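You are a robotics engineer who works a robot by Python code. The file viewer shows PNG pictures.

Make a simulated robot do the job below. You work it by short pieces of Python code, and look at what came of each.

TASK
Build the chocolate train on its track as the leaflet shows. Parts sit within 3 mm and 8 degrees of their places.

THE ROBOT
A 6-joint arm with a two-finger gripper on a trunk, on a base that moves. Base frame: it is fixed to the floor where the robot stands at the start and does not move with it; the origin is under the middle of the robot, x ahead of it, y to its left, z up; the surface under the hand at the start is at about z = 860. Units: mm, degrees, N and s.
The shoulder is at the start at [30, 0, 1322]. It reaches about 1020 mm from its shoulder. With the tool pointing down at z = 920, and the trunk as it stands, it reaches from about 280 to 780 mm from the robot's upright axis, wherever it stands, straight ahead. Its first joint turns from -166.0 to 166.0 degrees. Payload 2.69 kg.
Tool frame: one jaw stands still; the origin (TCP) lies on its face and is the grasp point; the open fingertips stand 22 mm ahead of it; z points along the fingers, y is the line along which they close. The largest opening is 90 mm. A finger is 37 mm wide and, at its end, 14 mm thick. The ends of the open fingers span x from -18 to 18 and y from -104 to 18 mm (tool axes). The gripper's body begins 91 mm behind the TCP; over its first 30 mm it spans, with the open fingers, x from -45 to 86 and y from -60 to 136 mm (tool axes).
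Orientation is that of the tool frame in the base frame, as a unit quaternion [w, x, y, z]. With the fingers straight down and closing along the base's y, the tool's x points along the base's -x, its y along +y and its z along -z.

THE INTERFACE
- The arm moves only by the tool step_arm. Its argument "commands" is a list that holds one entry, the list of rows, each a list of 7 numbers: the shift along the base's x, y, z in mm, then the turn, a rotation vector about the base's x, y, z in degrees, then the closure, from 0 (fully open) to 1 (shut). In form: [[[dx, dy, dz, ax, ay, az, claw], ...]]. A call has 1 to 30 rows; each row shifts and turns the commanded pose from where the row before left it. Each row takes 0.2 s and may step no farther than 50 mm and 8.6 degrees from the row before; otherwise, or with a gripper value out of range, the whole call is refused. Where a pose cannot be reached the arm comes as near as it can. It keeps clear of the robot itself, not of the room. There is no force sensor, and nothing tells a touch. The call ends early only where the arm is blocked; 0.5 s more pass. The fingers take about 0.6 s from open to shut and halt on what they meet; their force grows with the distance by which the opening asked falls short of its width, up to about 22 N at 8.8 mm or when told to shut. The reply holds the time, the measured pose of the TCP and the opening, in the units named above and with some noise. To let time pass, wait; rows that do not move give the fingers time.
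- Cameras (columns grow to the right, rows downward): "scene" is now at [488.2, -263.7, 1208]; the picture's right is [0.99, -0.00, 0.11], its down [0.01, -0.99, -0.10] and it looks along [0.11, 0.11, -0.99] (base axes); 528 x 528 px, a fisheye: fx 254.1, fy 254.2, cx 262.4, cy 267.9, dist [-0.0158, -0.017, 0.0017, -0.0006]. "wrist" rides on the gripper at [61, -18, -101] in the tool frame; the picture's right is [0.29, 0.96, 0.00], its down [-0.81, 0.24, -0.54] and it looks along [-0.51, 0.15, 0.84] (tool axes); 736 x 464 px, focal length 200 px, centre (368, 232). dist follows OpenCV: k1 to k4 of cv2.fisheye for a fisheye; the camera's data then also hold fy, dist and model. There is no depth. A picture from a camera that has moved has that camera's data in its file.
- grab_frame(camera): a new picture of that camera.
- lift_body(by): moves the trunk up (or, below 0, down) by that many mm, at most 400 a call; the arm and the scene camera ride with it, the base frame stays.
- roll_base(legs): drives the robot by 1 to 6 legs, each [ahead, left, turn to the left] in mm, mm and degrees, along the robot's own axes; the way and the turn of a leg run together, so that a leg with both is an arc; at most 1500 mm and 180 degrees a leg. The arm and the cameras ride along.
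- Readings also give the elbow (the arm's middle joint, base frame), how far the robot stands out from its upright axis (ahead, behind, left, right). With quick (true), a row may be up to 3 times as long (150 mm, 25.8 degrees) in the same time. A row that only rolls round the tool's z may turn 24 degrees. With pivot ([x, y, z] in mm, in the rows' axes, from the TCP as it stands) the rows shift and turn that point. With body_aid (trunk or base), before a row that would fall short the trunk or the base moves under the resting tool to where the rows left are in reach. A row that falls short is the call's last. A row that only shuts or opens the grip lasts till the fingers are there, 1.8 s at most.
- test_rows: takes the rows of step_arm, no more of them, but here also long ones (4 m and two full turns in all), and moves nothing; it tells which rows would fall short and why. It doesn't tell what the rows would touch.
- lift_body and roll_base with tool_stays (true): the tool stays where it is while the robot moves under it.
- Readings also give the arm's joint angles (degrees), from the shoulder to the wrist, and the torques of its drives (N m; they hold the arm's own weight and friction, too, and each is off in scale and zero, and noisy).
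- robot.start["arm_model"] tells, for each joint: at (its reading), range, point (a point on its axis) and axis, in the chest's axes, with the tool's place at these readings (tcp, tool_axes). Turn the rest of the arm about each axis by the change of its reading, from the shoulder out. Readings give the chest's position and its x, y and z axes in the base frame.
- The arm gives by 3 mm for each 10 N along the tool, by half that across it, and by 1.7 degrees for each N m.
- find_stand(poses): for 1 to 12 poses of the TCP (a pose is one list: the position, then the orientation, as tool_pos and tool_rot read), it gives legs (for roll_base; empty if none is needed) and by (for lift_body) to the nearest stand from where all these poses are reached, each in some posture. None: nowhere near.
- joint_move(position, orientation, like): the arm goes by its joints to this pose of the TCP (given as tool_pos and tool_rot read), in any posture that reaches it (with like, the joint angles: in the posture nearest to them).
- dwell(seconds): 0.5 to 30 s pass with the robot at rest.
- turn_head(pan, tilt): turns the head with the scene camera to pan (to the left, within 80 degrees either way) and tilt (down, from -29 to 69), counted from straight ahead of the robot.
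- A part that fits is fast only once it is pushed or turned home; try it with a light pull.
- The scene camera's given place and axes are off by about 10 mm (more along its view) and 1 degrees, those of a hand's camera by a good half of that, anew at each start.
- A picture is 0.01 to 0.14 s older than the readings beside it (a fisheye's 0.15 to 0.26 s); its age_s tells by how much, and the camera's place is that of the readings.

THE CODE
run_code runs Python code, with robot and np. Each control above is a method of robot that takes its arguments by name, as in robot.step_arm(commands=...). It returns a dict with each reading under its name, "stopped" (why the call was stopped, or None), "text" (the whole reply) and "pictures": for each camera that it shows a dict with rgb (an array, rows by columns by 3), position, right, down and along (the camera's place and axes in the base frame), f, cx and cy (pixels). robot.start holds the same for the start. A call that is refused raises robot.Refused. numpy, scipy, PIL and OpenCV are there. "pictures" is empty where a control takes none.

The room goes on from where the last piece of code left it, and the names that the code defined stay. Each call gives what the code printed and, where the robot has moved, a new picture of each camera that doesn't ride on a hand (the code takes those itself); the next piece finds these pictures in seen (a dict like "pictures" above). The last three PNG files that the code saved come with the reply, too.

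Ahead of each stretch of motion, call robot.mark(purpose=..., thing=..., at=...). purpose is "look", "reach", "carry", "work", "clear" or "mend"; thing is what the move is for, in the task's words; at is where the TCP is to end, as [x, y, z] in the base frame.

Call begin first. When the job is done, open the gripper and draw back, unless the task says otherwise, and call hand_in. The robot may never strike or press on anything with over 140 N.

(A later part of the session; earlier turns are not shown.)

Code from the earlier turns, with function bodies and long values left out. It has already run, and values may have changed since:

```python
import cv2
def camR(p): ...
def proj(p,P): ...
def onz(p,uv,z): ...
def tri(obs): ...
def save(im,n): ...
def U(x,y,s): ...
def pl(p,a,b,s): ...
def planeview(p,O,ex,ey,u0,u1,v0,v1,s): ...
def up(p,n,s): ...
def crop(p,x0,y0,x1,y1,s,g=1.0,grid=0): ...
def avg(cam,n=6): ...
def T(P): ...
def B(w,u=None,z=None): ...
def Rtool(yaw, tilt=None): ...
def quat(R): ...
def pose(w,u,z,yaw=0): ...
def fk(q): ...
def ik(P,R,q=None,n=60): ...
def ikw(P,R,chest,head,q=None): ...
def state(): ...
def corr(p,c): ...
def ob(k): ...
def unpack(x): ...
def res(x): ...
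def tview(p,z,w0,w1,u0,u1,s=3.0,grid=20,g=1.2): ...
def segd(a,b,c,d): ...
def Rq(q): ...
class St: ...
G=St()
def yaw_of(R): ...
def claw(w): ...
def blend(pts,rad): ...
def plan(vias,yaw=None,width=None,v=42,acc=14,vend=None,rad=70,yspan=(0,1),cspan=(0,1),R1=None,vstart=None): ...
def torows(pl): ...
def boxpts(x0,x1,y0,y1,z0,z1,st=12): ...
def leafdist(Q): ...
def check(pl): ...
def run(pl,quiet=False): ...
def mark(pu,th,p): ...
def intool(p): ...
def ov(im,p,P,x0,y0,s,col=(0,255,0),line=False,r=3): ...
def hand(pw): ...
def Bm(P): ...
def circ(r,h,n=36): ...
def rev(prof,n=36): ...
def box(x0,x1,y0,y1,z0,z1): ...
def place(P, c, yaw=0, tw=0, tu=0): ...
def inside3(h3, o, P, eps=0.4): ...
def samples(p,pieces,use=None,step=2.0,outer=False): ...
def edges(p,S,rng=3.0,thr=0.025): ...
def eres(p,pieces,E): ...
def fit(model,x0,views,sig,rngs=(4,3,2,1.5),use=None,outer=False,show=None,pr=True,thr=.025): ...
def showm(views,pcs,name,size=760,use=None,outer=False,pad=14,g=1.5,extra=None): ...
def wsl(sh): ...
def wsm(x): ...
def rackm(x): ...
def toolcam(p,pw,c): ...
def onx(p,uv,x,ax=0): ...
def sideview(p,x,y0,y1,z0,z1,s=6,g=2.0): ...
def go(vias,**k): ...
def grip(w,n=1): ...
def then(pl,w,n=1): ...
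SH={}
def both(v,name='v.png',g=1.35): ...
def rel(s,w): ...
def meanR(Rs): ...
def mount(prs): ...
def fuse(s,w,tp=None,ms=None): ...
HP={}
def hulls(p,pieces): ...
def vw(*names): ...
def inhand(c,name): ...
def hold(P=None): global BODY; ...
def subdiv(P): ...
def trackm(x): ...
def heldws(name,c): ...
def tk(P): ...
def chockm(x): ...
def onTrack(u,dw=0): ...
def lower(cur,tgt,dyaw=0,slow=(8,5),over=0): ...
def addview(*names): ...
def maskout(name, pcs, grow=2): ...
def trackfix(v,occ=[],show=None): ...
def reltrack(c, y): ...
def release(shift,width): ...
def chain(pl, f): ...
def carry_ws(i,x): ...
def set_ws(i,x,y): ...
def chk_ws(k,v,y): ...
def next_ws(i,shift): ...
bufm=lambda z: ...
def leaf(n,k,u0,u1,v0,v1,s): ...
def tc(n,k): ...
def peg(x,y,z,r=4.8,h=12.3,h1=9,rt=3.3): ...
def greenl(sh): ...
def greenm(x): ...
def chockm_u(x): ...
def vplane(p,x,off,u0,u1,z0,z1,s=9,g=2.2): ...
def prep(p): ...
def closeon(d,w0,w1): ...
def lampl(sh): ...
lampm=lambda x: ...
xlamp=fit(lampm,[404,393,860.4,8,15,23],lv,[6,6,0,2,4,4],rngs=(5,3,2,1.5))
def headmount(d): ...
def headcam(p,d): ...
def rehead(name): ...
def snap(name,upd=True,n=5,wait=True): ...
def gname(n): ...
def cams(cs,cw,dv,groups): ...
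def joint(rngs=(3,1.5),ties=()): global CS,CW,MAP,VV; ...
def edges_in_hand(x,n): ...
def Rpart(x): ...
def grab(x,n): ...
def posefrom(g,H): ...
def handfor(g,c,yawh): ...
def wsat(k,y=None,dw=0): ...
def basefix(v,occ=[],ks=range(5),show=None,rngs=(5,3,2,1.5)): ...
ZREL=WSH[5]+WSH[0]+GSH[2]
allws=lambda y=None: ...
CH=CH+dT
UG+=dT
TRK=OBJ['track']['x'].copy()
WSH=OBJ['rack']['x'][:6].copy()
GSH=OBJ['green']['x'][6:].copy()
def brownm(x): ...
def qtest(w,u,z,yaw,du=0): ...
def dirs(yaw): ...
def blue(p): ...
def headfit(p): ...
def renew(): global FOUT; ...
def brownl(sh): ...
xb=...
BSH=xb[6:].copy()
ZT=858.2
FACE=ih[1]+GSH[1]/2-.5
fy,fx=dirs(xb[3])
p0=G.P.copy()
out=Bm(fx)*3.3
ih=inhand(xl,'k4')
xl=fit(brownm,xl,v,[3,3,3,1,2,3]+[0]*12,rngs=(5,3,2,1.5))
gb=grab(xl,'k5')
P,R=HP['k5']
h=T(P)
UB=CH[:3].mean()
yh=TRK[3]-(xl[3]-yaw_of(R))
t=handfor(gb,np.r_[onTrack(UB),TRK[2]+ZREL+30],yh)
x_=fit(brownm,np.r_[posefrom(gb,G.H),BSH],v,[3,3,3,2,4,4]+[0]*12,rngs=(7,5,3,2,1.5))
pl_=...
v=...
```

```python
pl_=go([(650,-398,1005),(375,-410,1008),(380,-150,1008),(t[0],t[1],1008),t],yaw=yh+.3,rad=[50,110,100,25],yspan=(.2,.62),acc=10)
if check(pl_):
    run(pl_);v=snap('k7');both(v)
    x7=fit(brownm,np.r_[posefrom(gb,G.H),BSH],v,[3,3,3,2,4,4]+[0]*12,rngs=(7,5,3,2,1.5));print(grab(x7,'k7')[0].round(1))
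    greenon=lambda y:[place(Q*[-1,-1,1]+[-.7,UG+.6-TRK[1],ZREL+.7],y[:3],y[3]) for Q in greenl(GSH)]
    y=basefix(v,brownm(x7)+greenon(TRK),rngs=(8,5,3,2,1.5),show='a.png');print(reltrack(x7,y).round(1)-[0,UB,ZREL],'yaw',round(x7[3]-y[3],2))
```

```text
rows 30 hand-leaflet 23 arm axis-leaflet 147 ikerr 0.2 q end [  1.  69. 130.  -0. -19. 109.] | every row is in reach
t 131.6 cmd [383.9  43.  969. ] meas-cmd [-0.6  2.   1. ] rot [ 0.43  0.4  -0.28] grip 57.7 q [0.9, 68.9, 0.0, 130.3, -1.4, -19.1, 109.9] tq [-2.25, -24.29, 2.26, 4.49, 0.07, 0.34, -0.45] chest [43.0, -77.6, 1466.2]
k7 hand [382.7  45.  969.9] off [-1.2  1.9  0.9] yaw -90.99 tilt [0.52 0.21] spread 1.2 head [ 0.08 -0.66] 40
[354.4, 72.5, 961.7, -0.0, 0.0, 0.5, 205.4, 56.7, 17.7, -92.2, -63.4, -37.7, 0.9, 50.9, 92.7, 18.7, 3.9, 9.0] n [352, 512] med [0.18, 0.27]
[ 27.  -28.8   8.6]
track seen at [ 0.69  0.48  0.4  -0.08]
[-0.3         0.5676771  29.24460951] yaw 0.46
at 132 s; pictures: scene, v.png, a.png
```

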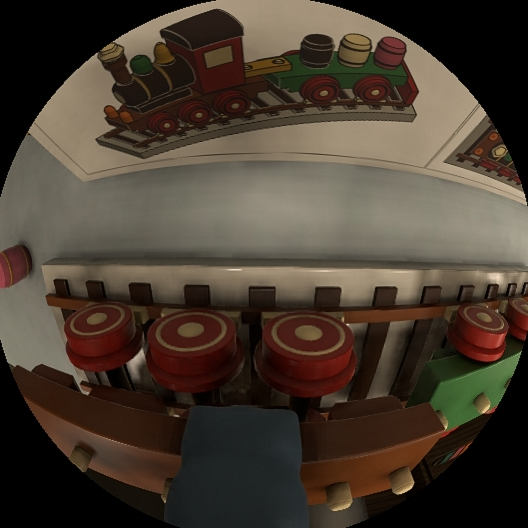

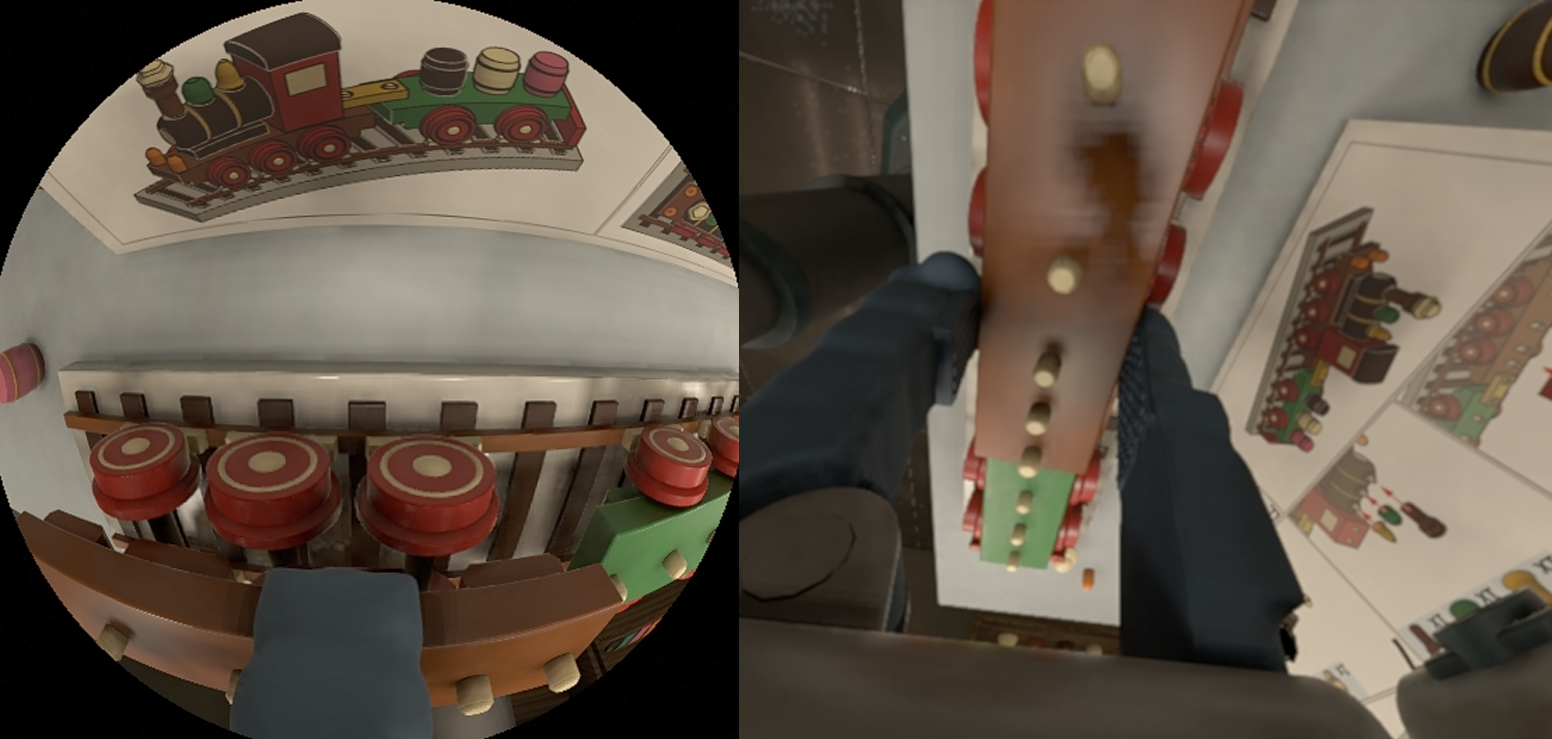

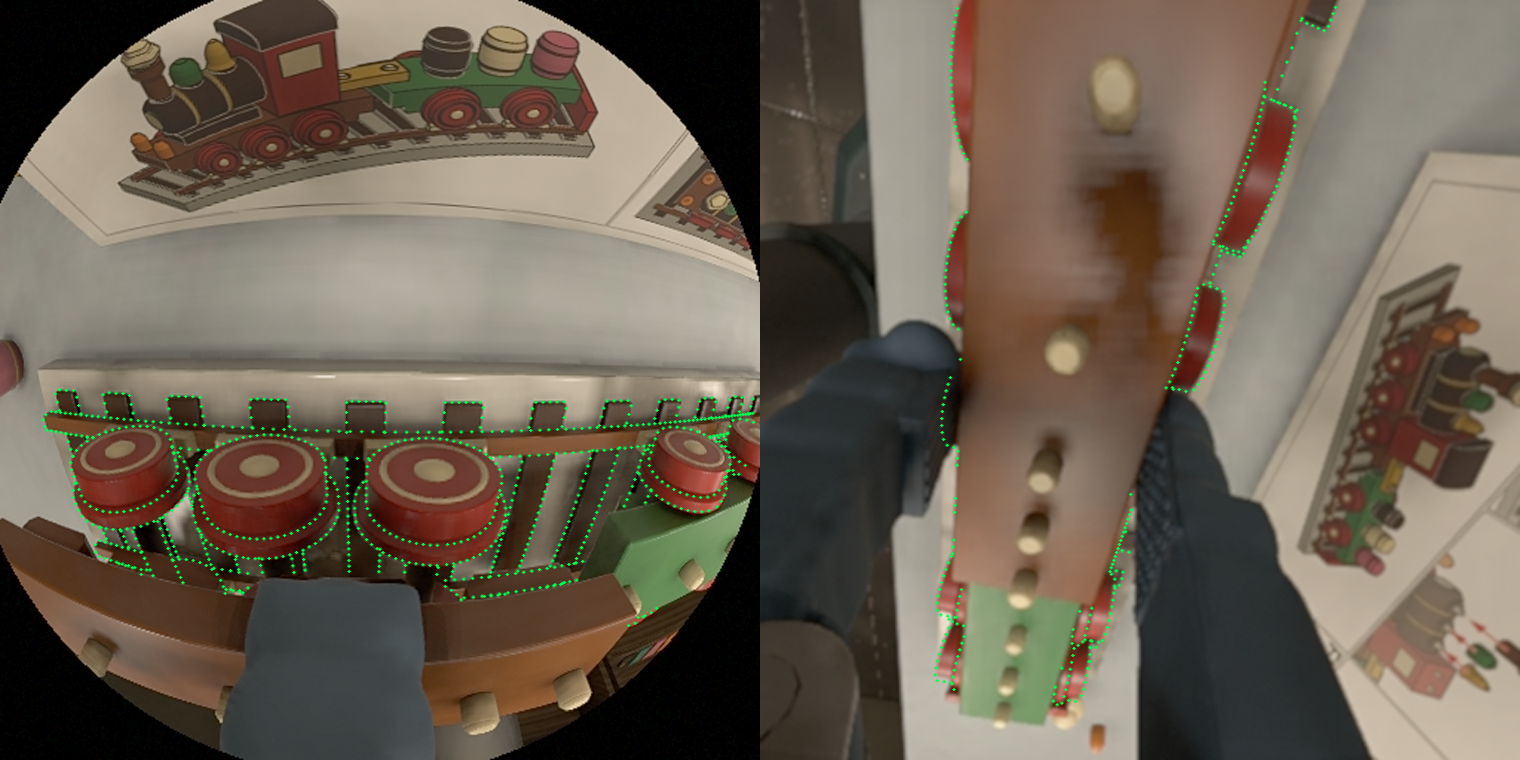

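```python
import inspect
print(GSH,BSH,x7,y,TRK,G.P,T(G.P),G.c,G.off)
both(vw('k7'))
```

```text
[153.8426236   56.65489776  17.68136761  55.9258457   40.77578621   4.88675583  12.01885069   9.33727388   3.85189508] [205.36029816  56.65489776  17.68136761 -92.19084396 -63.39453377 -37.66656998   0.87103456  50.8942032   92.73064835  18.6760154    3.91025588   9.02543916] [354.39314409  72.47870997 961.65797331  -0.00857271   0.0143309    0.47302233 205.36029816  56.65489776  17.68136761 -92.19084396 -63.39453377 -37.66656998   0.87103456  50.8942032   92.73064835
  18.6760154    3.91025588   9.02543916] [355.57548662 178.44628136 889.12964486  -0.46491191] [354.88802174 177.9698583  888.72752542  -0.38509877  40.77817722   6.69746446   7.16838927  54.59888185  13.49454301   2.66301432  34.49708423  14.55404675] [376.99149147 -84.29632432 969.00121623] [383.89665676  43.03268362 969.00121623] 0.4666666666666667 [-0.47179524  2.19746451  0.90571221]
at 132 s; pictures: v.png
```

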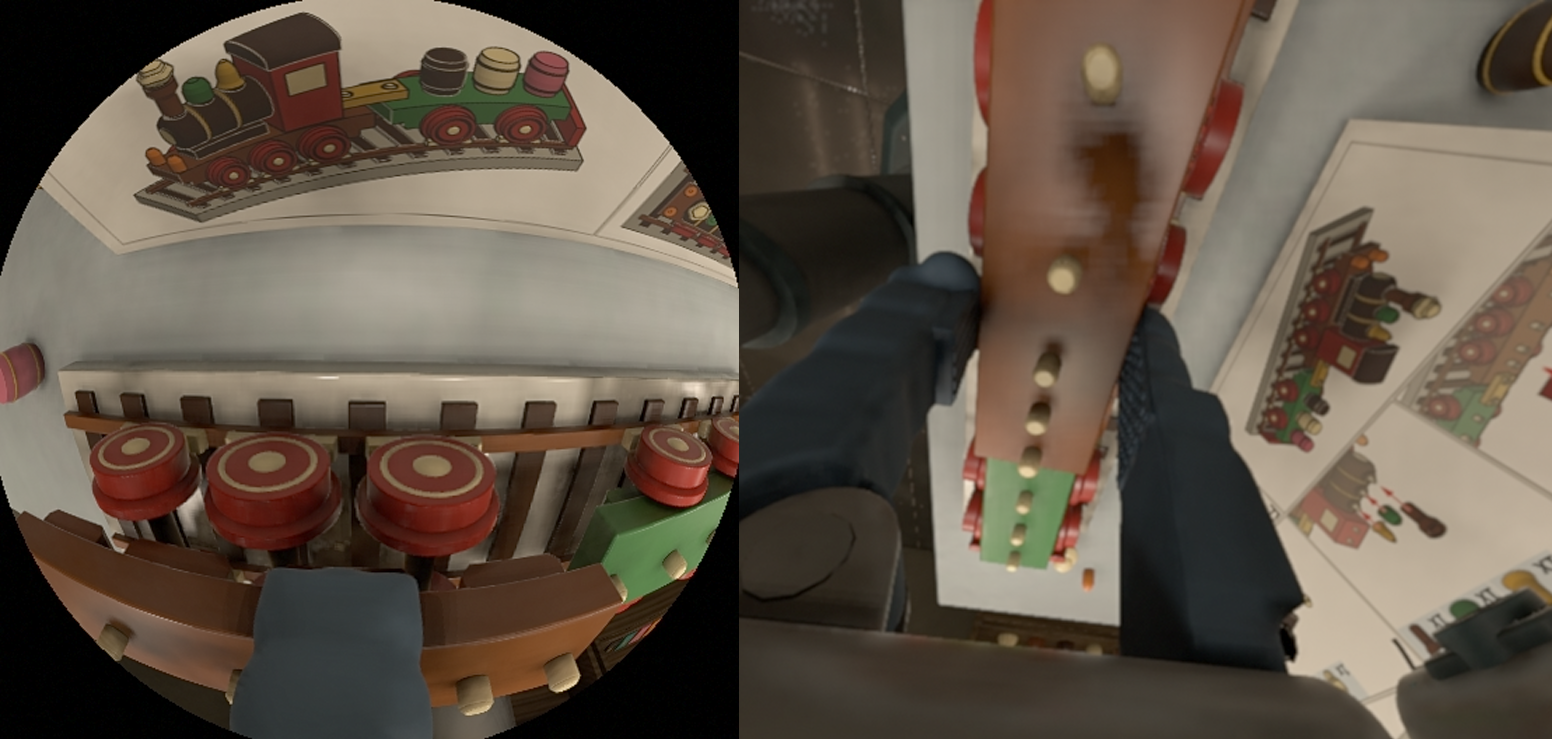

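```python
print(WSH, xlamp)
cur=reltrack(x7,y)-[0,UB,ZREL];print(cur)
pl=lower(cur,[0,0,20],dyaw=-0.45,slow=(8,4))
print(check(pl),[T(p).round(1) for p,_,_ in pl])
```

```text
[ 5.79088068 29.87626733  4.36788828 23.26070812 45.58802611 19.78040436] [406.42999696 393.16651472 860.4          7.79993807  13.03656787  22.90584685]
[-0.32246637  0.56385878 29.27293796]
rows 3 hand-leaflet 32 arm axis-leaflet 243 ikerr 0.0 q end [  1.  71. 129.  -0. -20. 109.] | every row is in reach
True [array([384. ,  42.8, 966. ]), array([384.1,  42.7, 962.7]), array([384.2,  42.5, 959.7])]
at 132 s; pictures: scene
```

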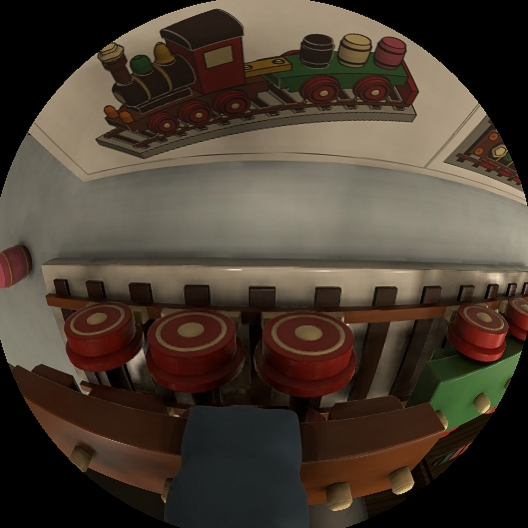

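```python
mark('carry','brown chassis',(383,44.6,953.5))
run(pl);v=snap('k8')
x8=fit(brownm,np.r_[posefrom(gb,G.H),BSH],v,[3,3,3,2,2,2]+[0]*12,rngs=(4,3,2,1.5))
y=basefix(v,occ=brownm(x8)+greenon(TRK))
cur=reltrack(x8,y)-[0,UB,ZREL];print(cur.round(2),'yaw',x8[3]-y[3],inhand(x8,'k8').round(1))
both(v)
```

```text
t 133.0 cmd [384.2  42.5 959.7] meas-cmd [-0.7  1.2  0.7] rot [ 0.11  0.35 -0.15] grip 57.7 q [0.8, 70.3, 0.0, 129.4, -0.6, -19.8, 109.9] tq [-1.1, -25.59, 2.16, 4.36, 0.17, 0.17, -0.42] chest [42.9, -77.4, 1466.1]
k8 hand [383.3  44.4 961.2] off [-1.   1.9  1.5] yaw -91.46 tilt [0.44 0.17] spread 0.8 head [ 0.07 -0.66] 41
[355.0, 71.9, 952.8, -0.6, -0.0, 0.6, 205.4, 56.7, 17.7, -92.2, -63.4, -37.7, 0.9, 50.9, 92.7, 18.7, 3.9, 9.0] n [347, 535] med [0.15, 0.29]
track seen at [ 0.81  0.35  0.41 -0.04]
[ 0.1   0.09 20.39] yaw -0.2057459274803896 [ 26.7 -28.9   8.7]
at 134 s; pictures: scene, v.png
```

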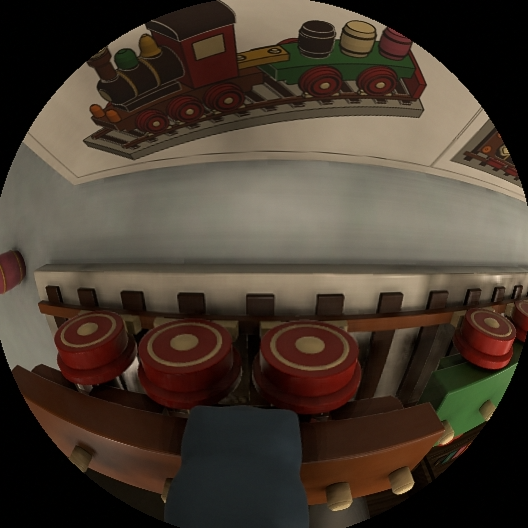

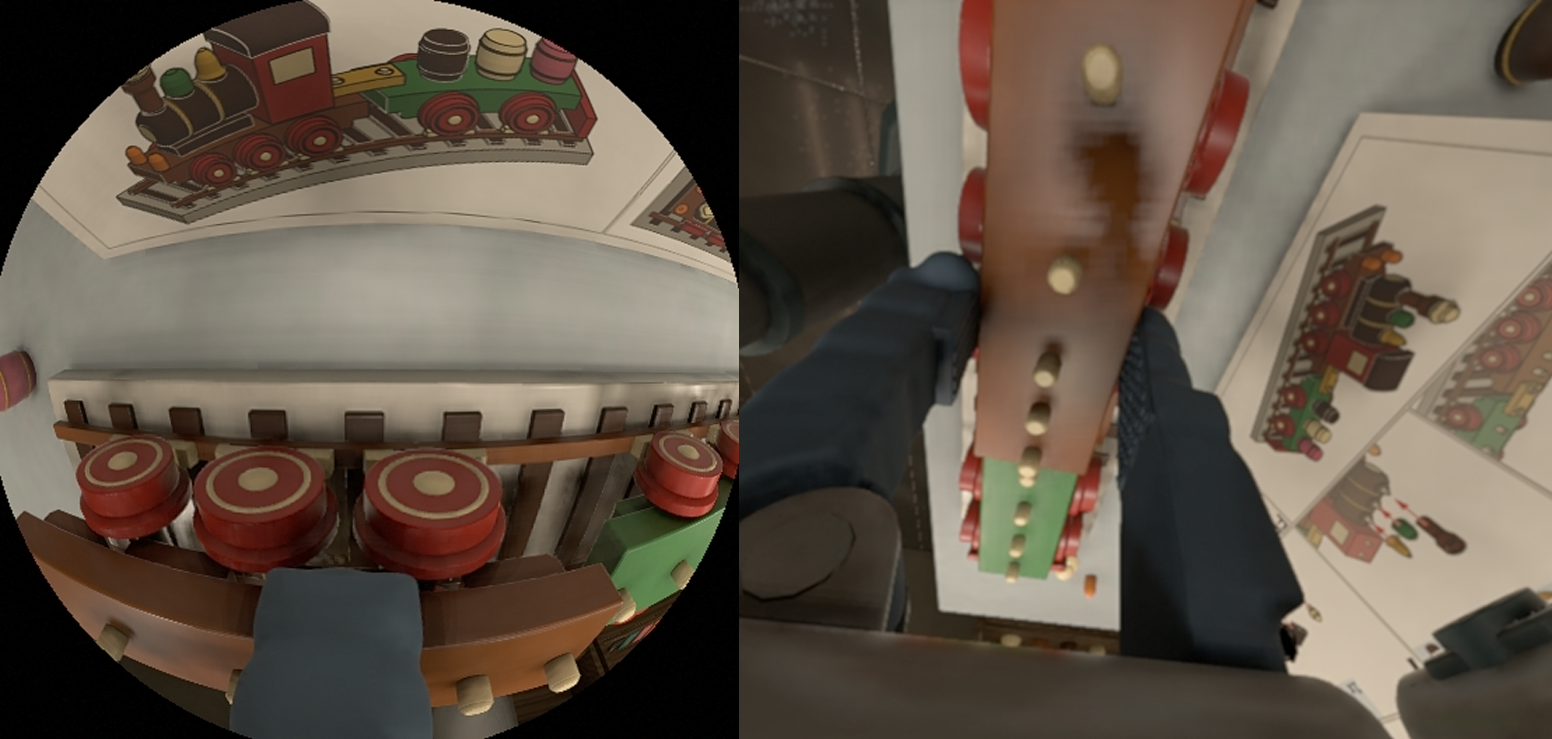

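```python
pl=lower(cur,[0,0,13.2],dyaw=0.1,slow=(8,3))
run(pl);v=snap('k9')
x9=fit(brownm,np.r_[posefrom(gb,G.H),BSH],v,[3,3,3,2,2,2]+[0]*12,rngs=(4,3,2,1.5))
y=basefix(v,occ=brownm(x9)+greenon(TRK))
cur=reltrack(x9,y)-[0,UB,ZREL];print(cur.round(2),'yaw',x9[3]-y[3],inhand(x9,'k9').round(1))
both(v)
```

```text
t 134.5 cmd [384.1  42.4 952.5] meas-cmd [-0.3  1.9  0.1] rot [ 0.2   0.28 -0.25] grip 57.7 q [0.8, 71.3, 0.0, 128.6, -0.6, -20.0, 109.9] tq [-0.88, -24.7, 2.1, 3.73, 0.19, 0.2, -0.48] chest [42.8, -77.4, 1466.2]
k9 hand [383.6  44.6 953.8] off [-0.5  2.2  1.3] yaw -91.44 tilt [0.39 0.19] spread 0.6 head [ 0.06 -0.66] 42
[355.5, 72.1, 945.4, -0.5, -0.1, 0.5, 205.4, 56.7, 17.7, -92.2, -63.4, -37.7, 0.9, 50.9, 92.7, 18.7, 3.9, 9.0] n [323, 526] med [0.2, 0.26]
track seen at [ 0.89  0.19 -0.05 -0.09]
[ 0.57  0.51 13.47] yaw -0.040938793906861115 [ 26.7 -28.8   8.7]
at 135 s; pictures: scene, v.png
```

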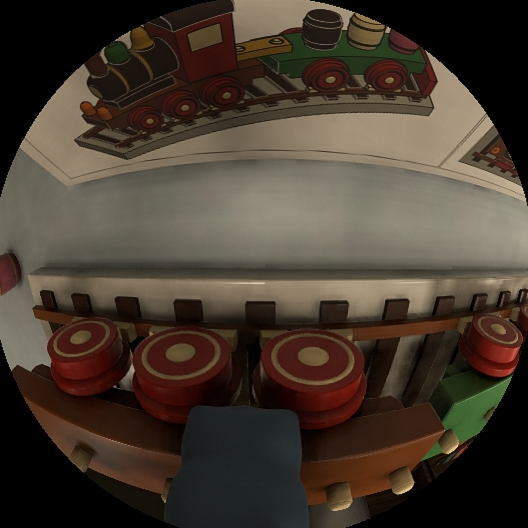

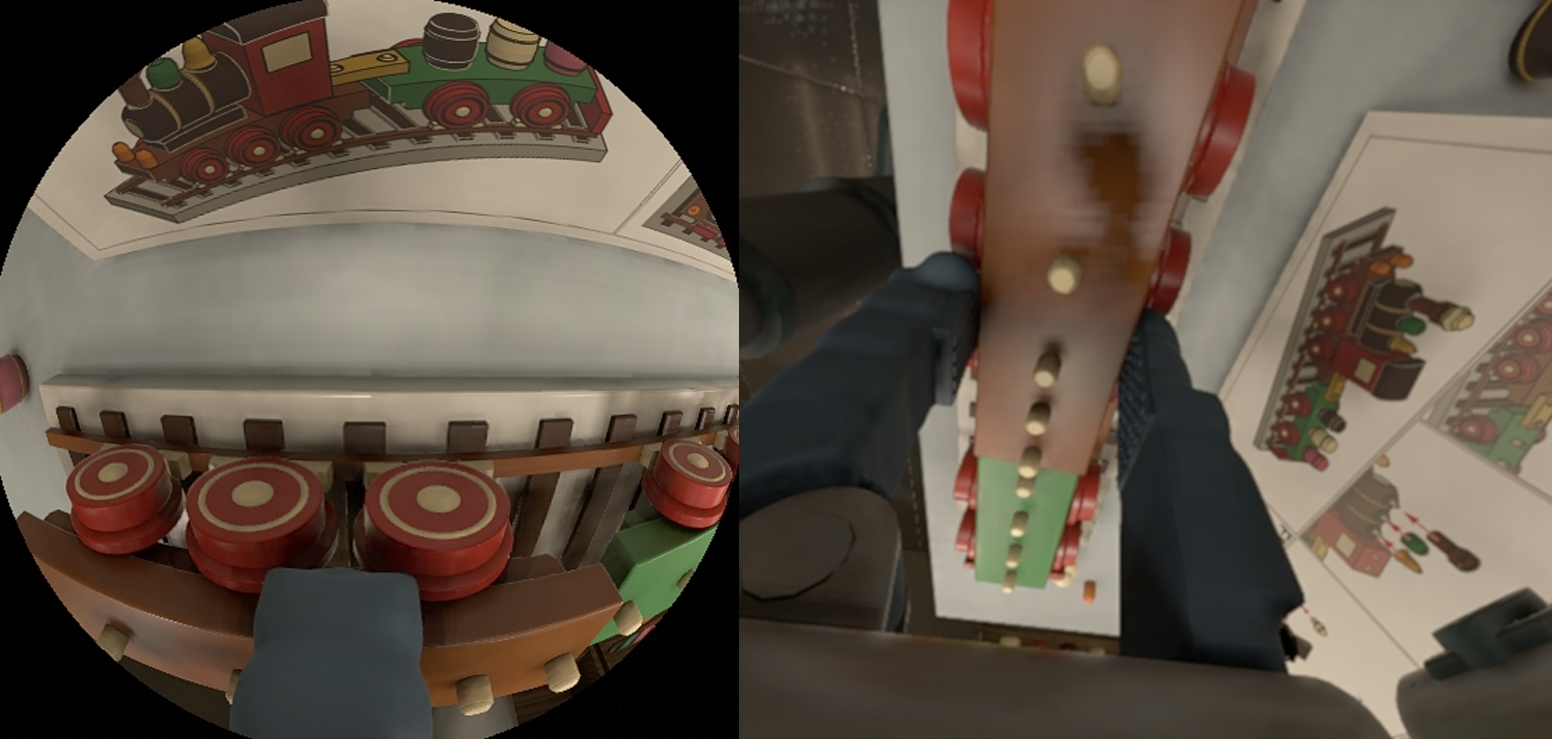

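```python
mark('clear','brown chassis',(383.6,44.6,953.8))
run([(G.P,G.R,claw(w)) for w in (52,55.5,59,63)])
hold(None)
v=snap('k10')
x10=fit(brownm,np.r_[x9[:2],TRK[2]+ZREL+.5,x9[3],0,0,BSH],v,[3,3,4,2,3,3]+[0]*12,rngs=(7,5,3,2,1.5),show='m.png')
y=basefix(v,occ=brownm(x10)+greenon(TRK))
cur=reltrack(x10,y)-[0,UB,ZREL];print(cur.round(2),'yaw',x10[3]-y[3])
both(v)
```

```text
t 136.4 cmd [384.1  42.4 952.5] meas-cmd [-0.3  1.8 -0.4] rot [ 0.04  0.25 -0.18] grip 62.8 q [0.7, 71.4, 0.0, 128.4, -0.2, -19.8, 109.5] tq [-1.89, -23.95, 2.57, 3.66, 0.25, 0.2, -0.45] chest [42.6, -77.5, 1466.2]
k10 hand [383.4  44.8 953.6] off [-0.8  2.5  1. ] yaw -91.36 tilt [0.25 0.23] spread 0.7 head [ 0.06 -0.66] 50
[354.1, 72.4, 932.4, -0.1, -0.1, 0.2, 205.4, 56.7, 17.7, -92.2, -63.4, -37.7, 0.9, 50.9, 92.7, 18.7, 3.9, 9.0] n [339, 528] med [0.17, 0.3]
track seen at [ 0.57  0.4   0.08 -0.08]
[-0.49  0.61  0.32] yaw 0.3821688308055631
at 137 s; pictures: scene, m.png, v.png
```

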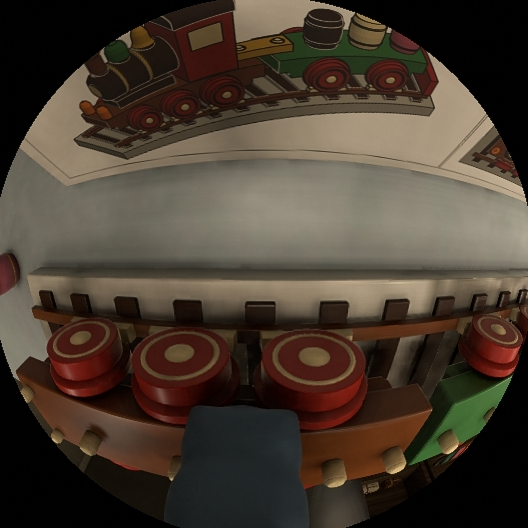

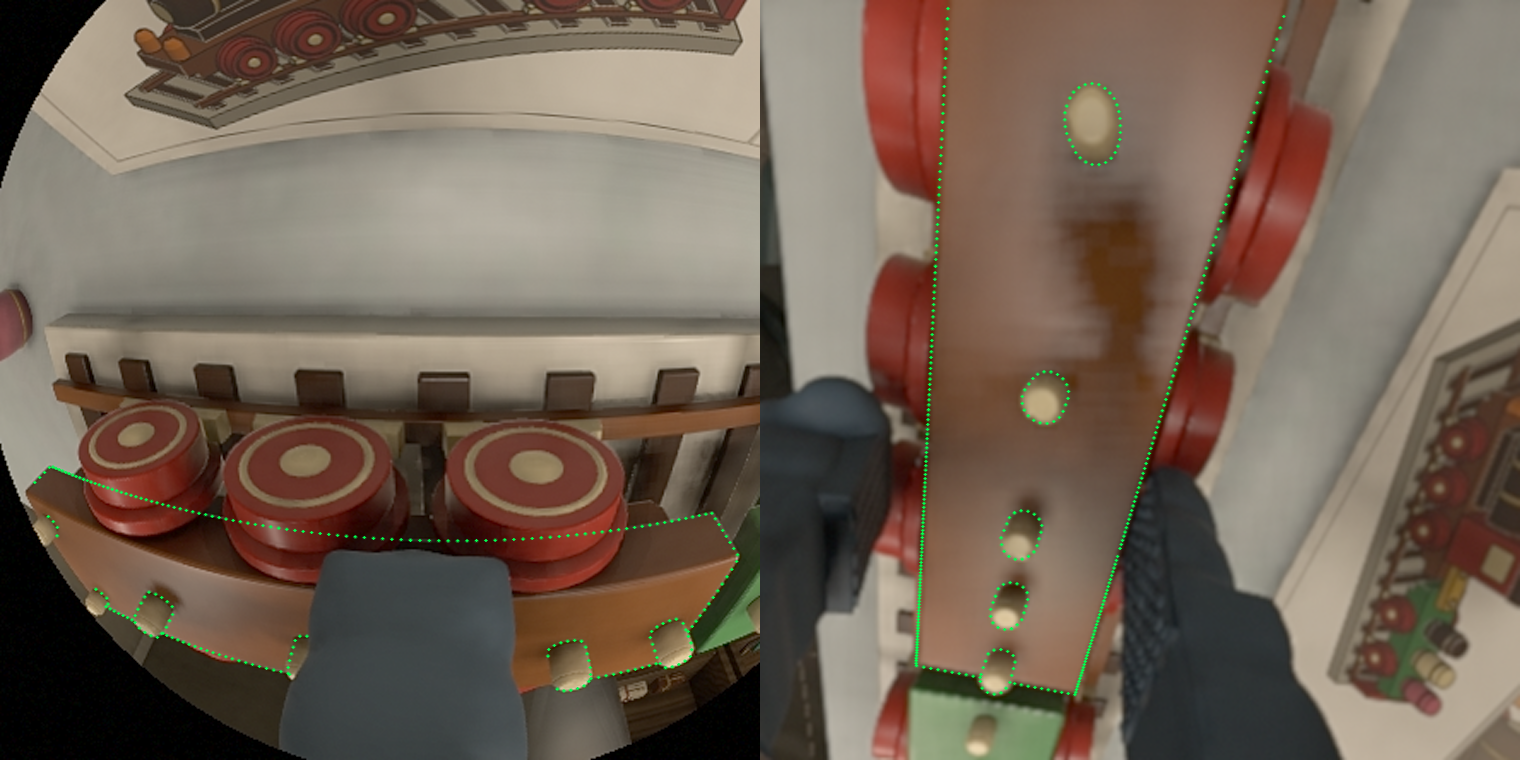

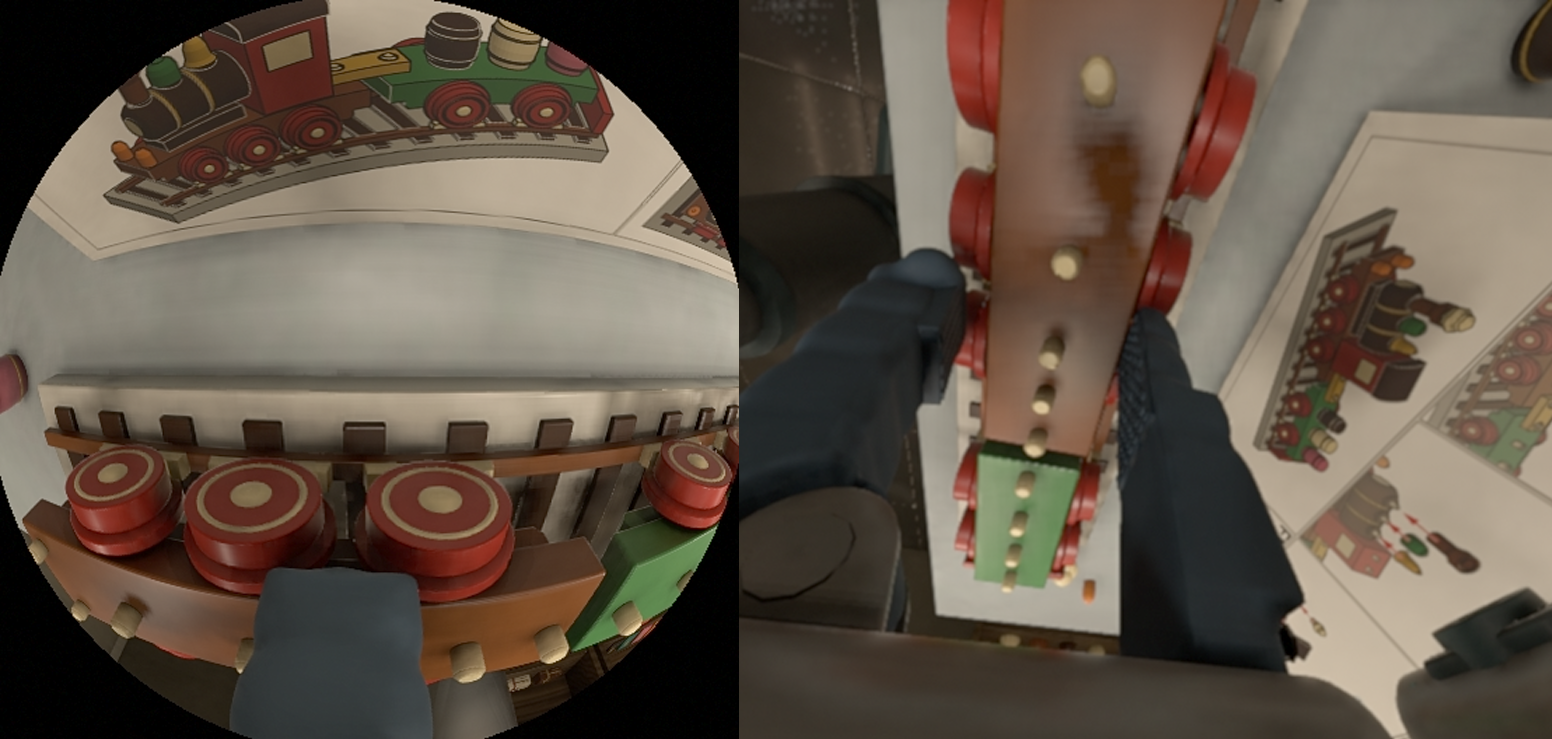

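```python
XB=x10.copy();YB=y.copy()
print(list(SH.keys()))
ims=[]
for n in ['h1','r1','h4']:
    v=vw(n);ims.append(crop(v[1],300,110,480,290,3.2,2.2))
save(np.hstack(ims),'m.png')
```

```text
['a1', '0', '1', '2', '3', '4', 'a2', 'b1', 'b2', 'r1', 'h1', 'd1', 'r2', 'h2', 'd2', 'r3', 'h3', 'd3', 'r4', 'h4', 'd4', 'g1', 'h1m', 'g2', 'g3', 'g4', 'g5', 'g6', 'g7', 'g8', 'g9', 'g10', 'g11', 'g12', 'n1', 'n2', 'k1', 'k2', 'k3', 'k4', 'k5', 'k6', 'k7', 'k8', 'k9', 'k10']
at 137 s; pictures: m.png
```

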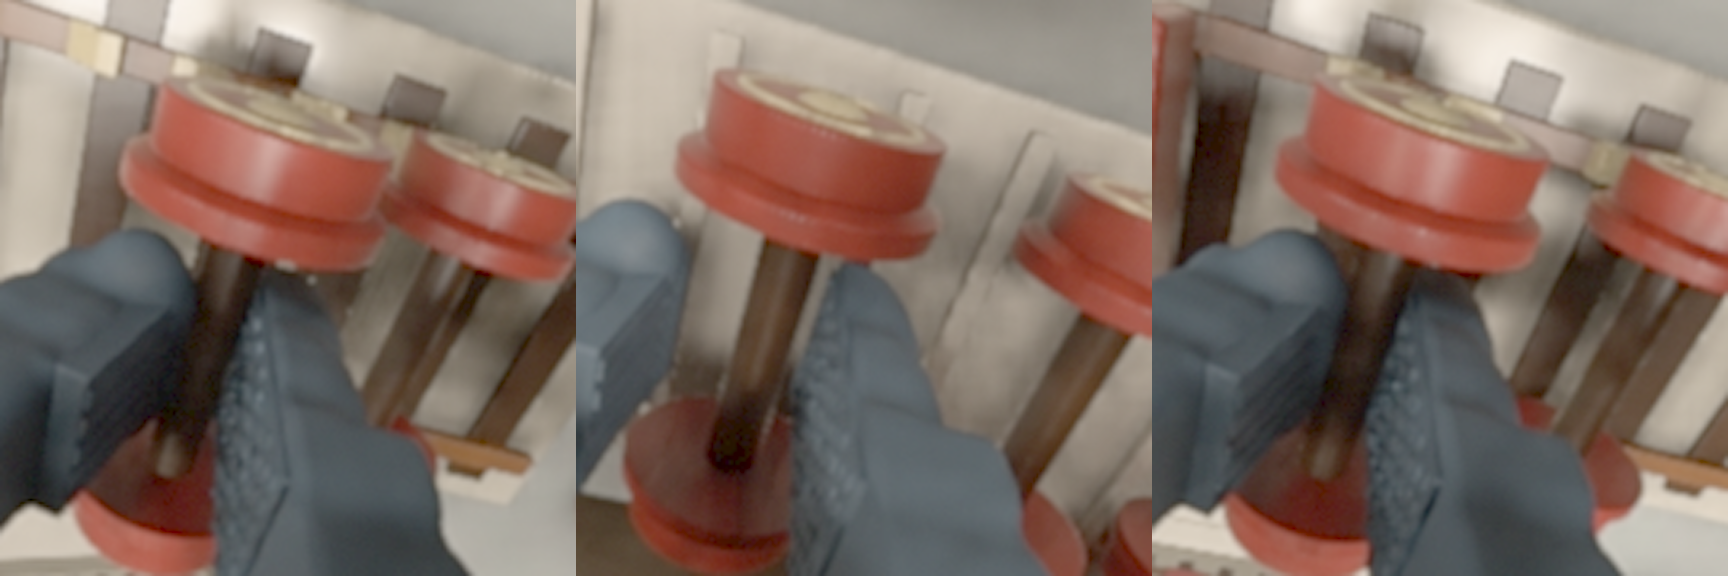

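```python
def tcam(n,k=1):
    P,R=HP[n];q=dict(vw(n)[k]);q['position']=R.T@(np.array(q['position'])-P);q['right'],q['down'],q['along']=camR(vw(n)[k])@R;return q
ims=[]
for n in ['h4','r1','k10']:
    ims.append(sideview(tcam(n),16,-100 if n=='k10' else -60,-30 if n=='k10' else 20,-50,35,s=7,g=2.4))
save(np.hstack(ims),'m.png')
ims=[]
for n in ['h4','r1','k10']:
    ims.append(sideview(tcam(n),9,-100 if n=='k10' else -60,-30 if n=='k10' else 20,-50,35,s=7,g=2.4))
save(np.hstack(ims),'m2.png')
```

```text
at 137 s; pictures: m.png, m2.png
```

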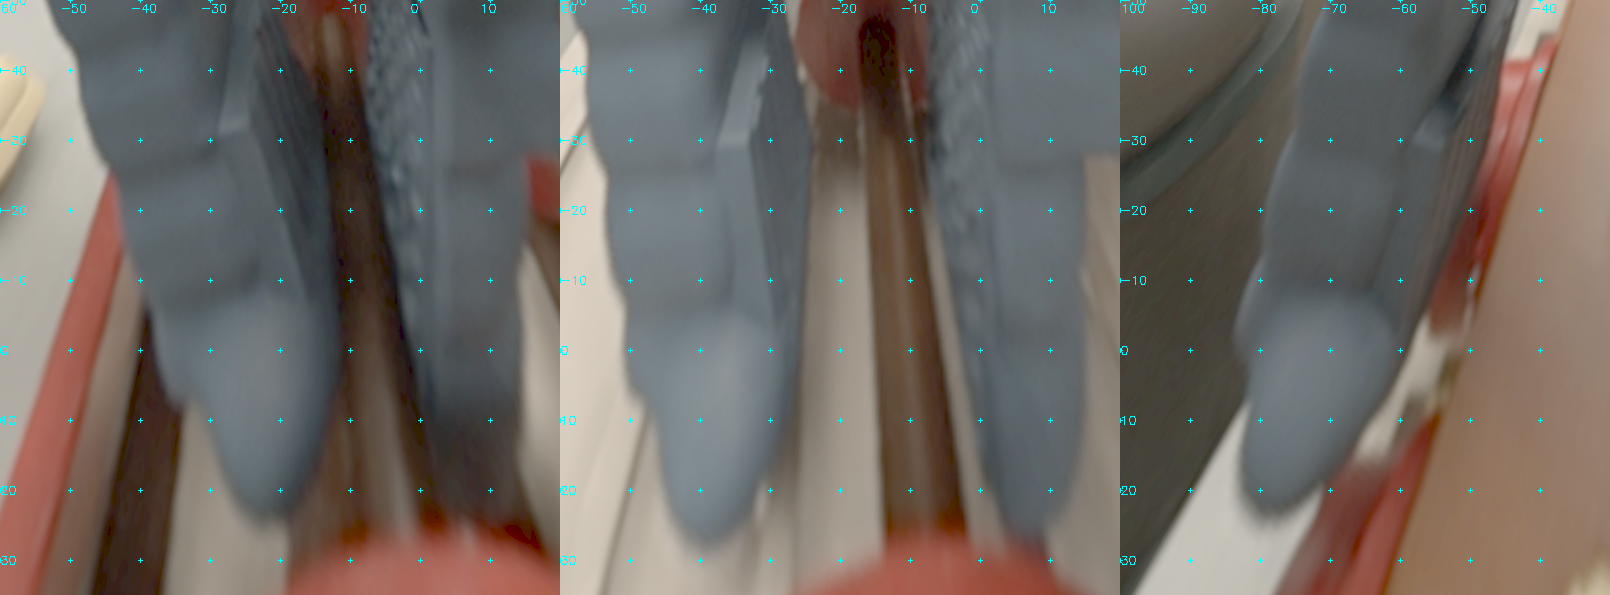

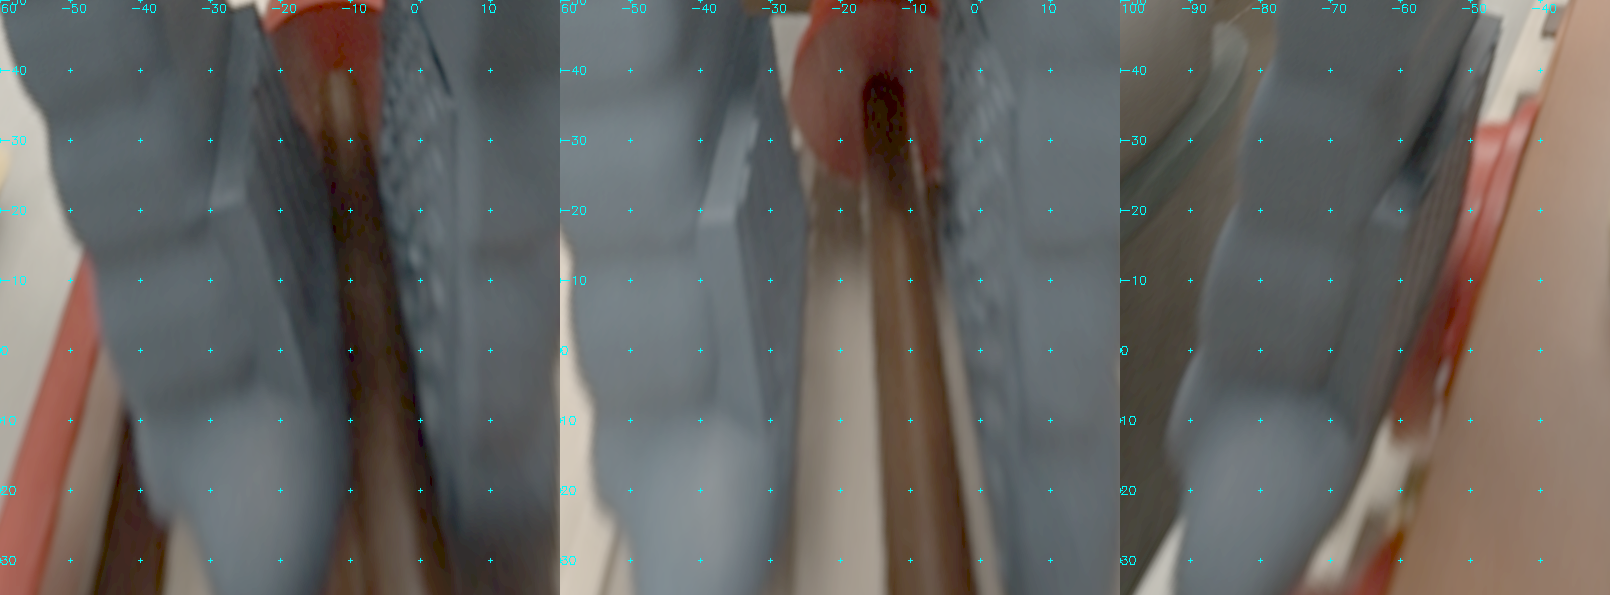

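```python
def seeing(P,names=None,minpx=0,size=10):
    out=[]
    for n in (names or SH.keys()):
        for k,p in enumerate(vw(n)):
            uv=proj(p,B(*P));H,W=p['rgb'].shape[:2]
            if not(10<uv[0]<W-10 and 10<uv[1]<H-10): continue
            if prep(p)['bad'][int(uv[1]),int(uv[0])]: continue
            d=np.linalg.norm(B(*P)-p['position']);out.append((round(d),n,k))
    return sorted(out)
print(seeing((406,393,870))[:14])
def gallery(P,lst,r=30,name='m.png',S=380,g=1.5,cols=4):
    ims=[]
    for d,n,k in lst:
        p=vw(n)[k];uv=proj(p,B(*P));h=int(max(12,np.abs(proj(p,B(*P)+r*np.vstack([np.eye(3),-np.eye(3)]))-uv).max()));h=min(h,200)
        pad=np.pad(p['rgb'],((250,250),(250,250),(0,0)));x0,y0=int(uv[0])-h+250,int(uv[1])-h+250
        im=cv2.resize(pad[y0:y0+2*h,x0:x0+2*h].astype(np.float32)/255,(S,S),interpolation=cv2.INTER_CUBIC);im=np.ascontiguousarray((np.clip(im,0,1)**(1/g)*255).astype(np.uint8))
        cv2.putText(im,'%s %d d%d'%(n,k,d),(5,15),0,.5,(0,255,255),1);ims.append(im)
    while len(ims)%cols: ims.append(np.zeros_like(ims[0]))
    save(np.vstack([np.hstack(ims[i:i+cols]) for i in range(0,len(ims),cols)]),name)
gallery((406,393,870),seeing((406,393,870))[:12])
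```

```text
[(173, 'g4', 1), (341, 'b2', 1), (354, 'b1', 1), (387, 'd1', 1), (398, 'h1', 1), (398, 'h1m', 1), (432, 'd2', 1), (441, 'h2', 1), (536, 'd3', 1), (543, 'h3', 1), (581, '2', 0), (588, '0', 0), (606, 'h4', 1), (677, '1', 0)]
at 137 s; pictures: m.png
```

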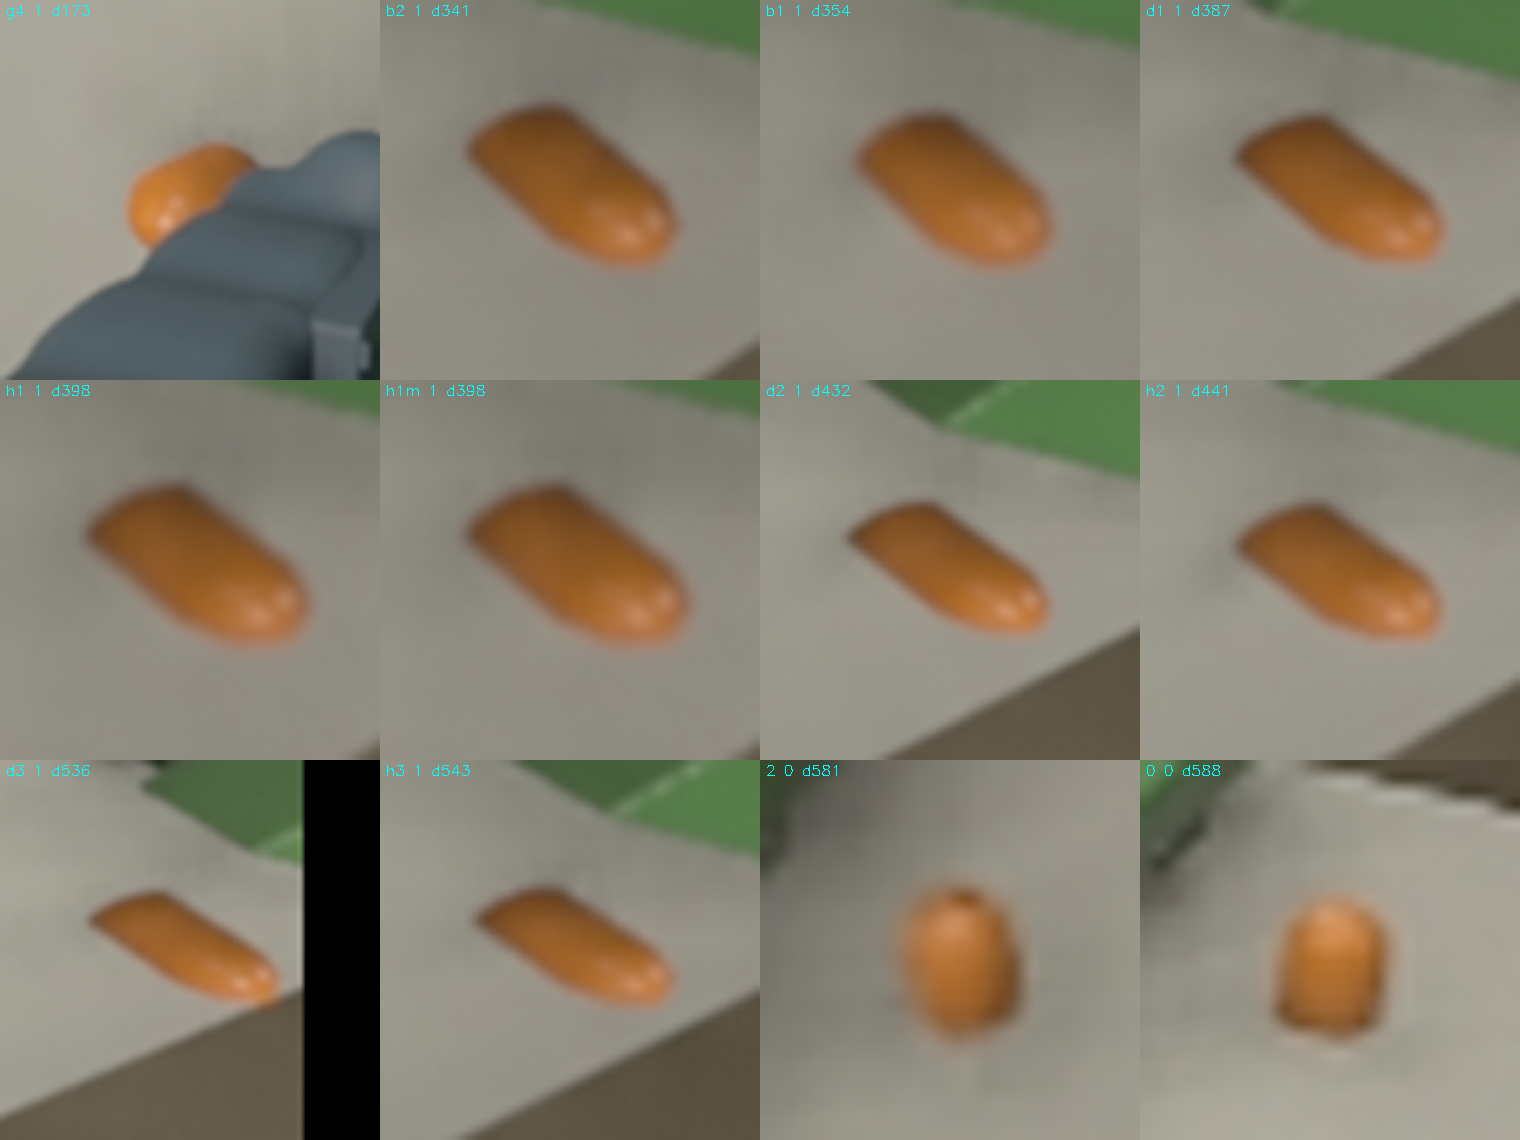

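```python
lv=[vw(n)[1] for n in ['b2','b1','d1','h1','d2','h2','d3']]
xl=fit(lampm,[406.4,393.2,ZT,7.8,14,23.5],lv,[5,8,0,1,3,3],show='m.png')
print(seeing((442,-347,870))[:14])
for yaw in (-90,-45,0): print(yaw,qtest(406,393,890,yaw),qtest(442,-347,890,yaw),qtest(373,164,960,yaw),qtest(336,164,960,yaw))
```

```text
[405.5, 394.4, 858.2, 7.7, 13.2, 23.3] n [39, 33, 40, 34, 41, 36, 43] med [0.12, 0.26, 0.22, 0.19, 0.1, 0.11, 0.21]
[(168, 'n1', 0), (170, 'n2', 0), (252, 'n2', 1), (257, 'g9', 0), (265, 'n1', 1), (272, 'd4', 1), (284, 'k6', 0), (288, 'k1', 0), (290, 'h4', 1), (294, 'd4', 0), (302, 'h4', 0), (309, 'k4', 1), (309, 'k5', 1), (310, 'k2', 1)]
-90 (array([-35.,  83.,  82.,   1.,  15., 144.]), np.float64(0.0), 301) (array([59., 80., 98., -1.,  2., 51.]), np.float64(0.0), 180) (array([-18.,  70., 123.,  -1., -12., 128.]), np.float64(0.0), 253) (array([-22.,  70., 127.,  -1., -17., 131.]), np.float64(0.0), 285)
-45 (array([-35.,  83.,  82.,   1.,  15.,  99.]), np.float64(0.0), 301) (array([59., 80., 98., -1.,  3.,  6.]), np.float64(0.0), 180) (array([-18.,  70., 123.,  -1., -12.,  83.]), np.float64(0.0), 253) (array([-22.,  70., 127.,  -1., -17.,  86.]), np.float64(0.0), 285)
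0 (array([-35.,  83.,  82.,   1.,  15.,  54.]), np.float64(0.0), 301) (array([ 59.,  80.,  98.,  -1.,   3., -39.]), np.float64(0.0), 180) (array([-18.,  70., 123.,  -1., -12.,  38.]), np.float64(0.0), 253) (array([-22.,  70., 127.,  -1., -17.,  41.]), np.float64(0.0), 285)
at 137 s; pictures: none, as the robot has not moved
```

```python
pl=go([(384,45,992),(417.5,300,992),(418,394,945)],yaw=-90,width=30,rad=35,cspan=(.25,.8),vstart=(12,10))
ok=check(pl)
if ok:
    mark('reach','left orange lamp',(418,394,884));run(pl);v=snap('l1')
    xl=fit(lampm,xl,v,[4,4,2,.5,2,2],show='m.png');both(v)
```

```text
rows 13 hand-leaflet 30 arm axis-leaflet 243 ikerr 0.0 q end [-35.  76.  87.   1.  17. 143.] | every row is in reach
t 140.9 cmd [418.8 391.5 944. ] meas-cmd [-1.7  2.1  0.5] rot [ 0.01  0.41 -0.12] grip 29.9 q [-34.7, 75.1, 0.0, 87.8, 0.9, 17.1, 142.7] tq [-1.42, -31.78, 2.67, -3.08, 0.36, 0.13, -0.48] chest [41.2, -74.4, 1466.7]
l1 hand [417.3 393.9 945.5] off [-1.5  2.4  1.5] yaw -90.20 tilt [0.15 0.4 ] spread 0.7 head [ 0.   -0.67] 49
[406.5, 395.7, 857.8, 8.3, 13.0, 24.3] n [62, 33] med [0.08, 0.27]
at 141 s; pictures: scene, m.png, v.png
```

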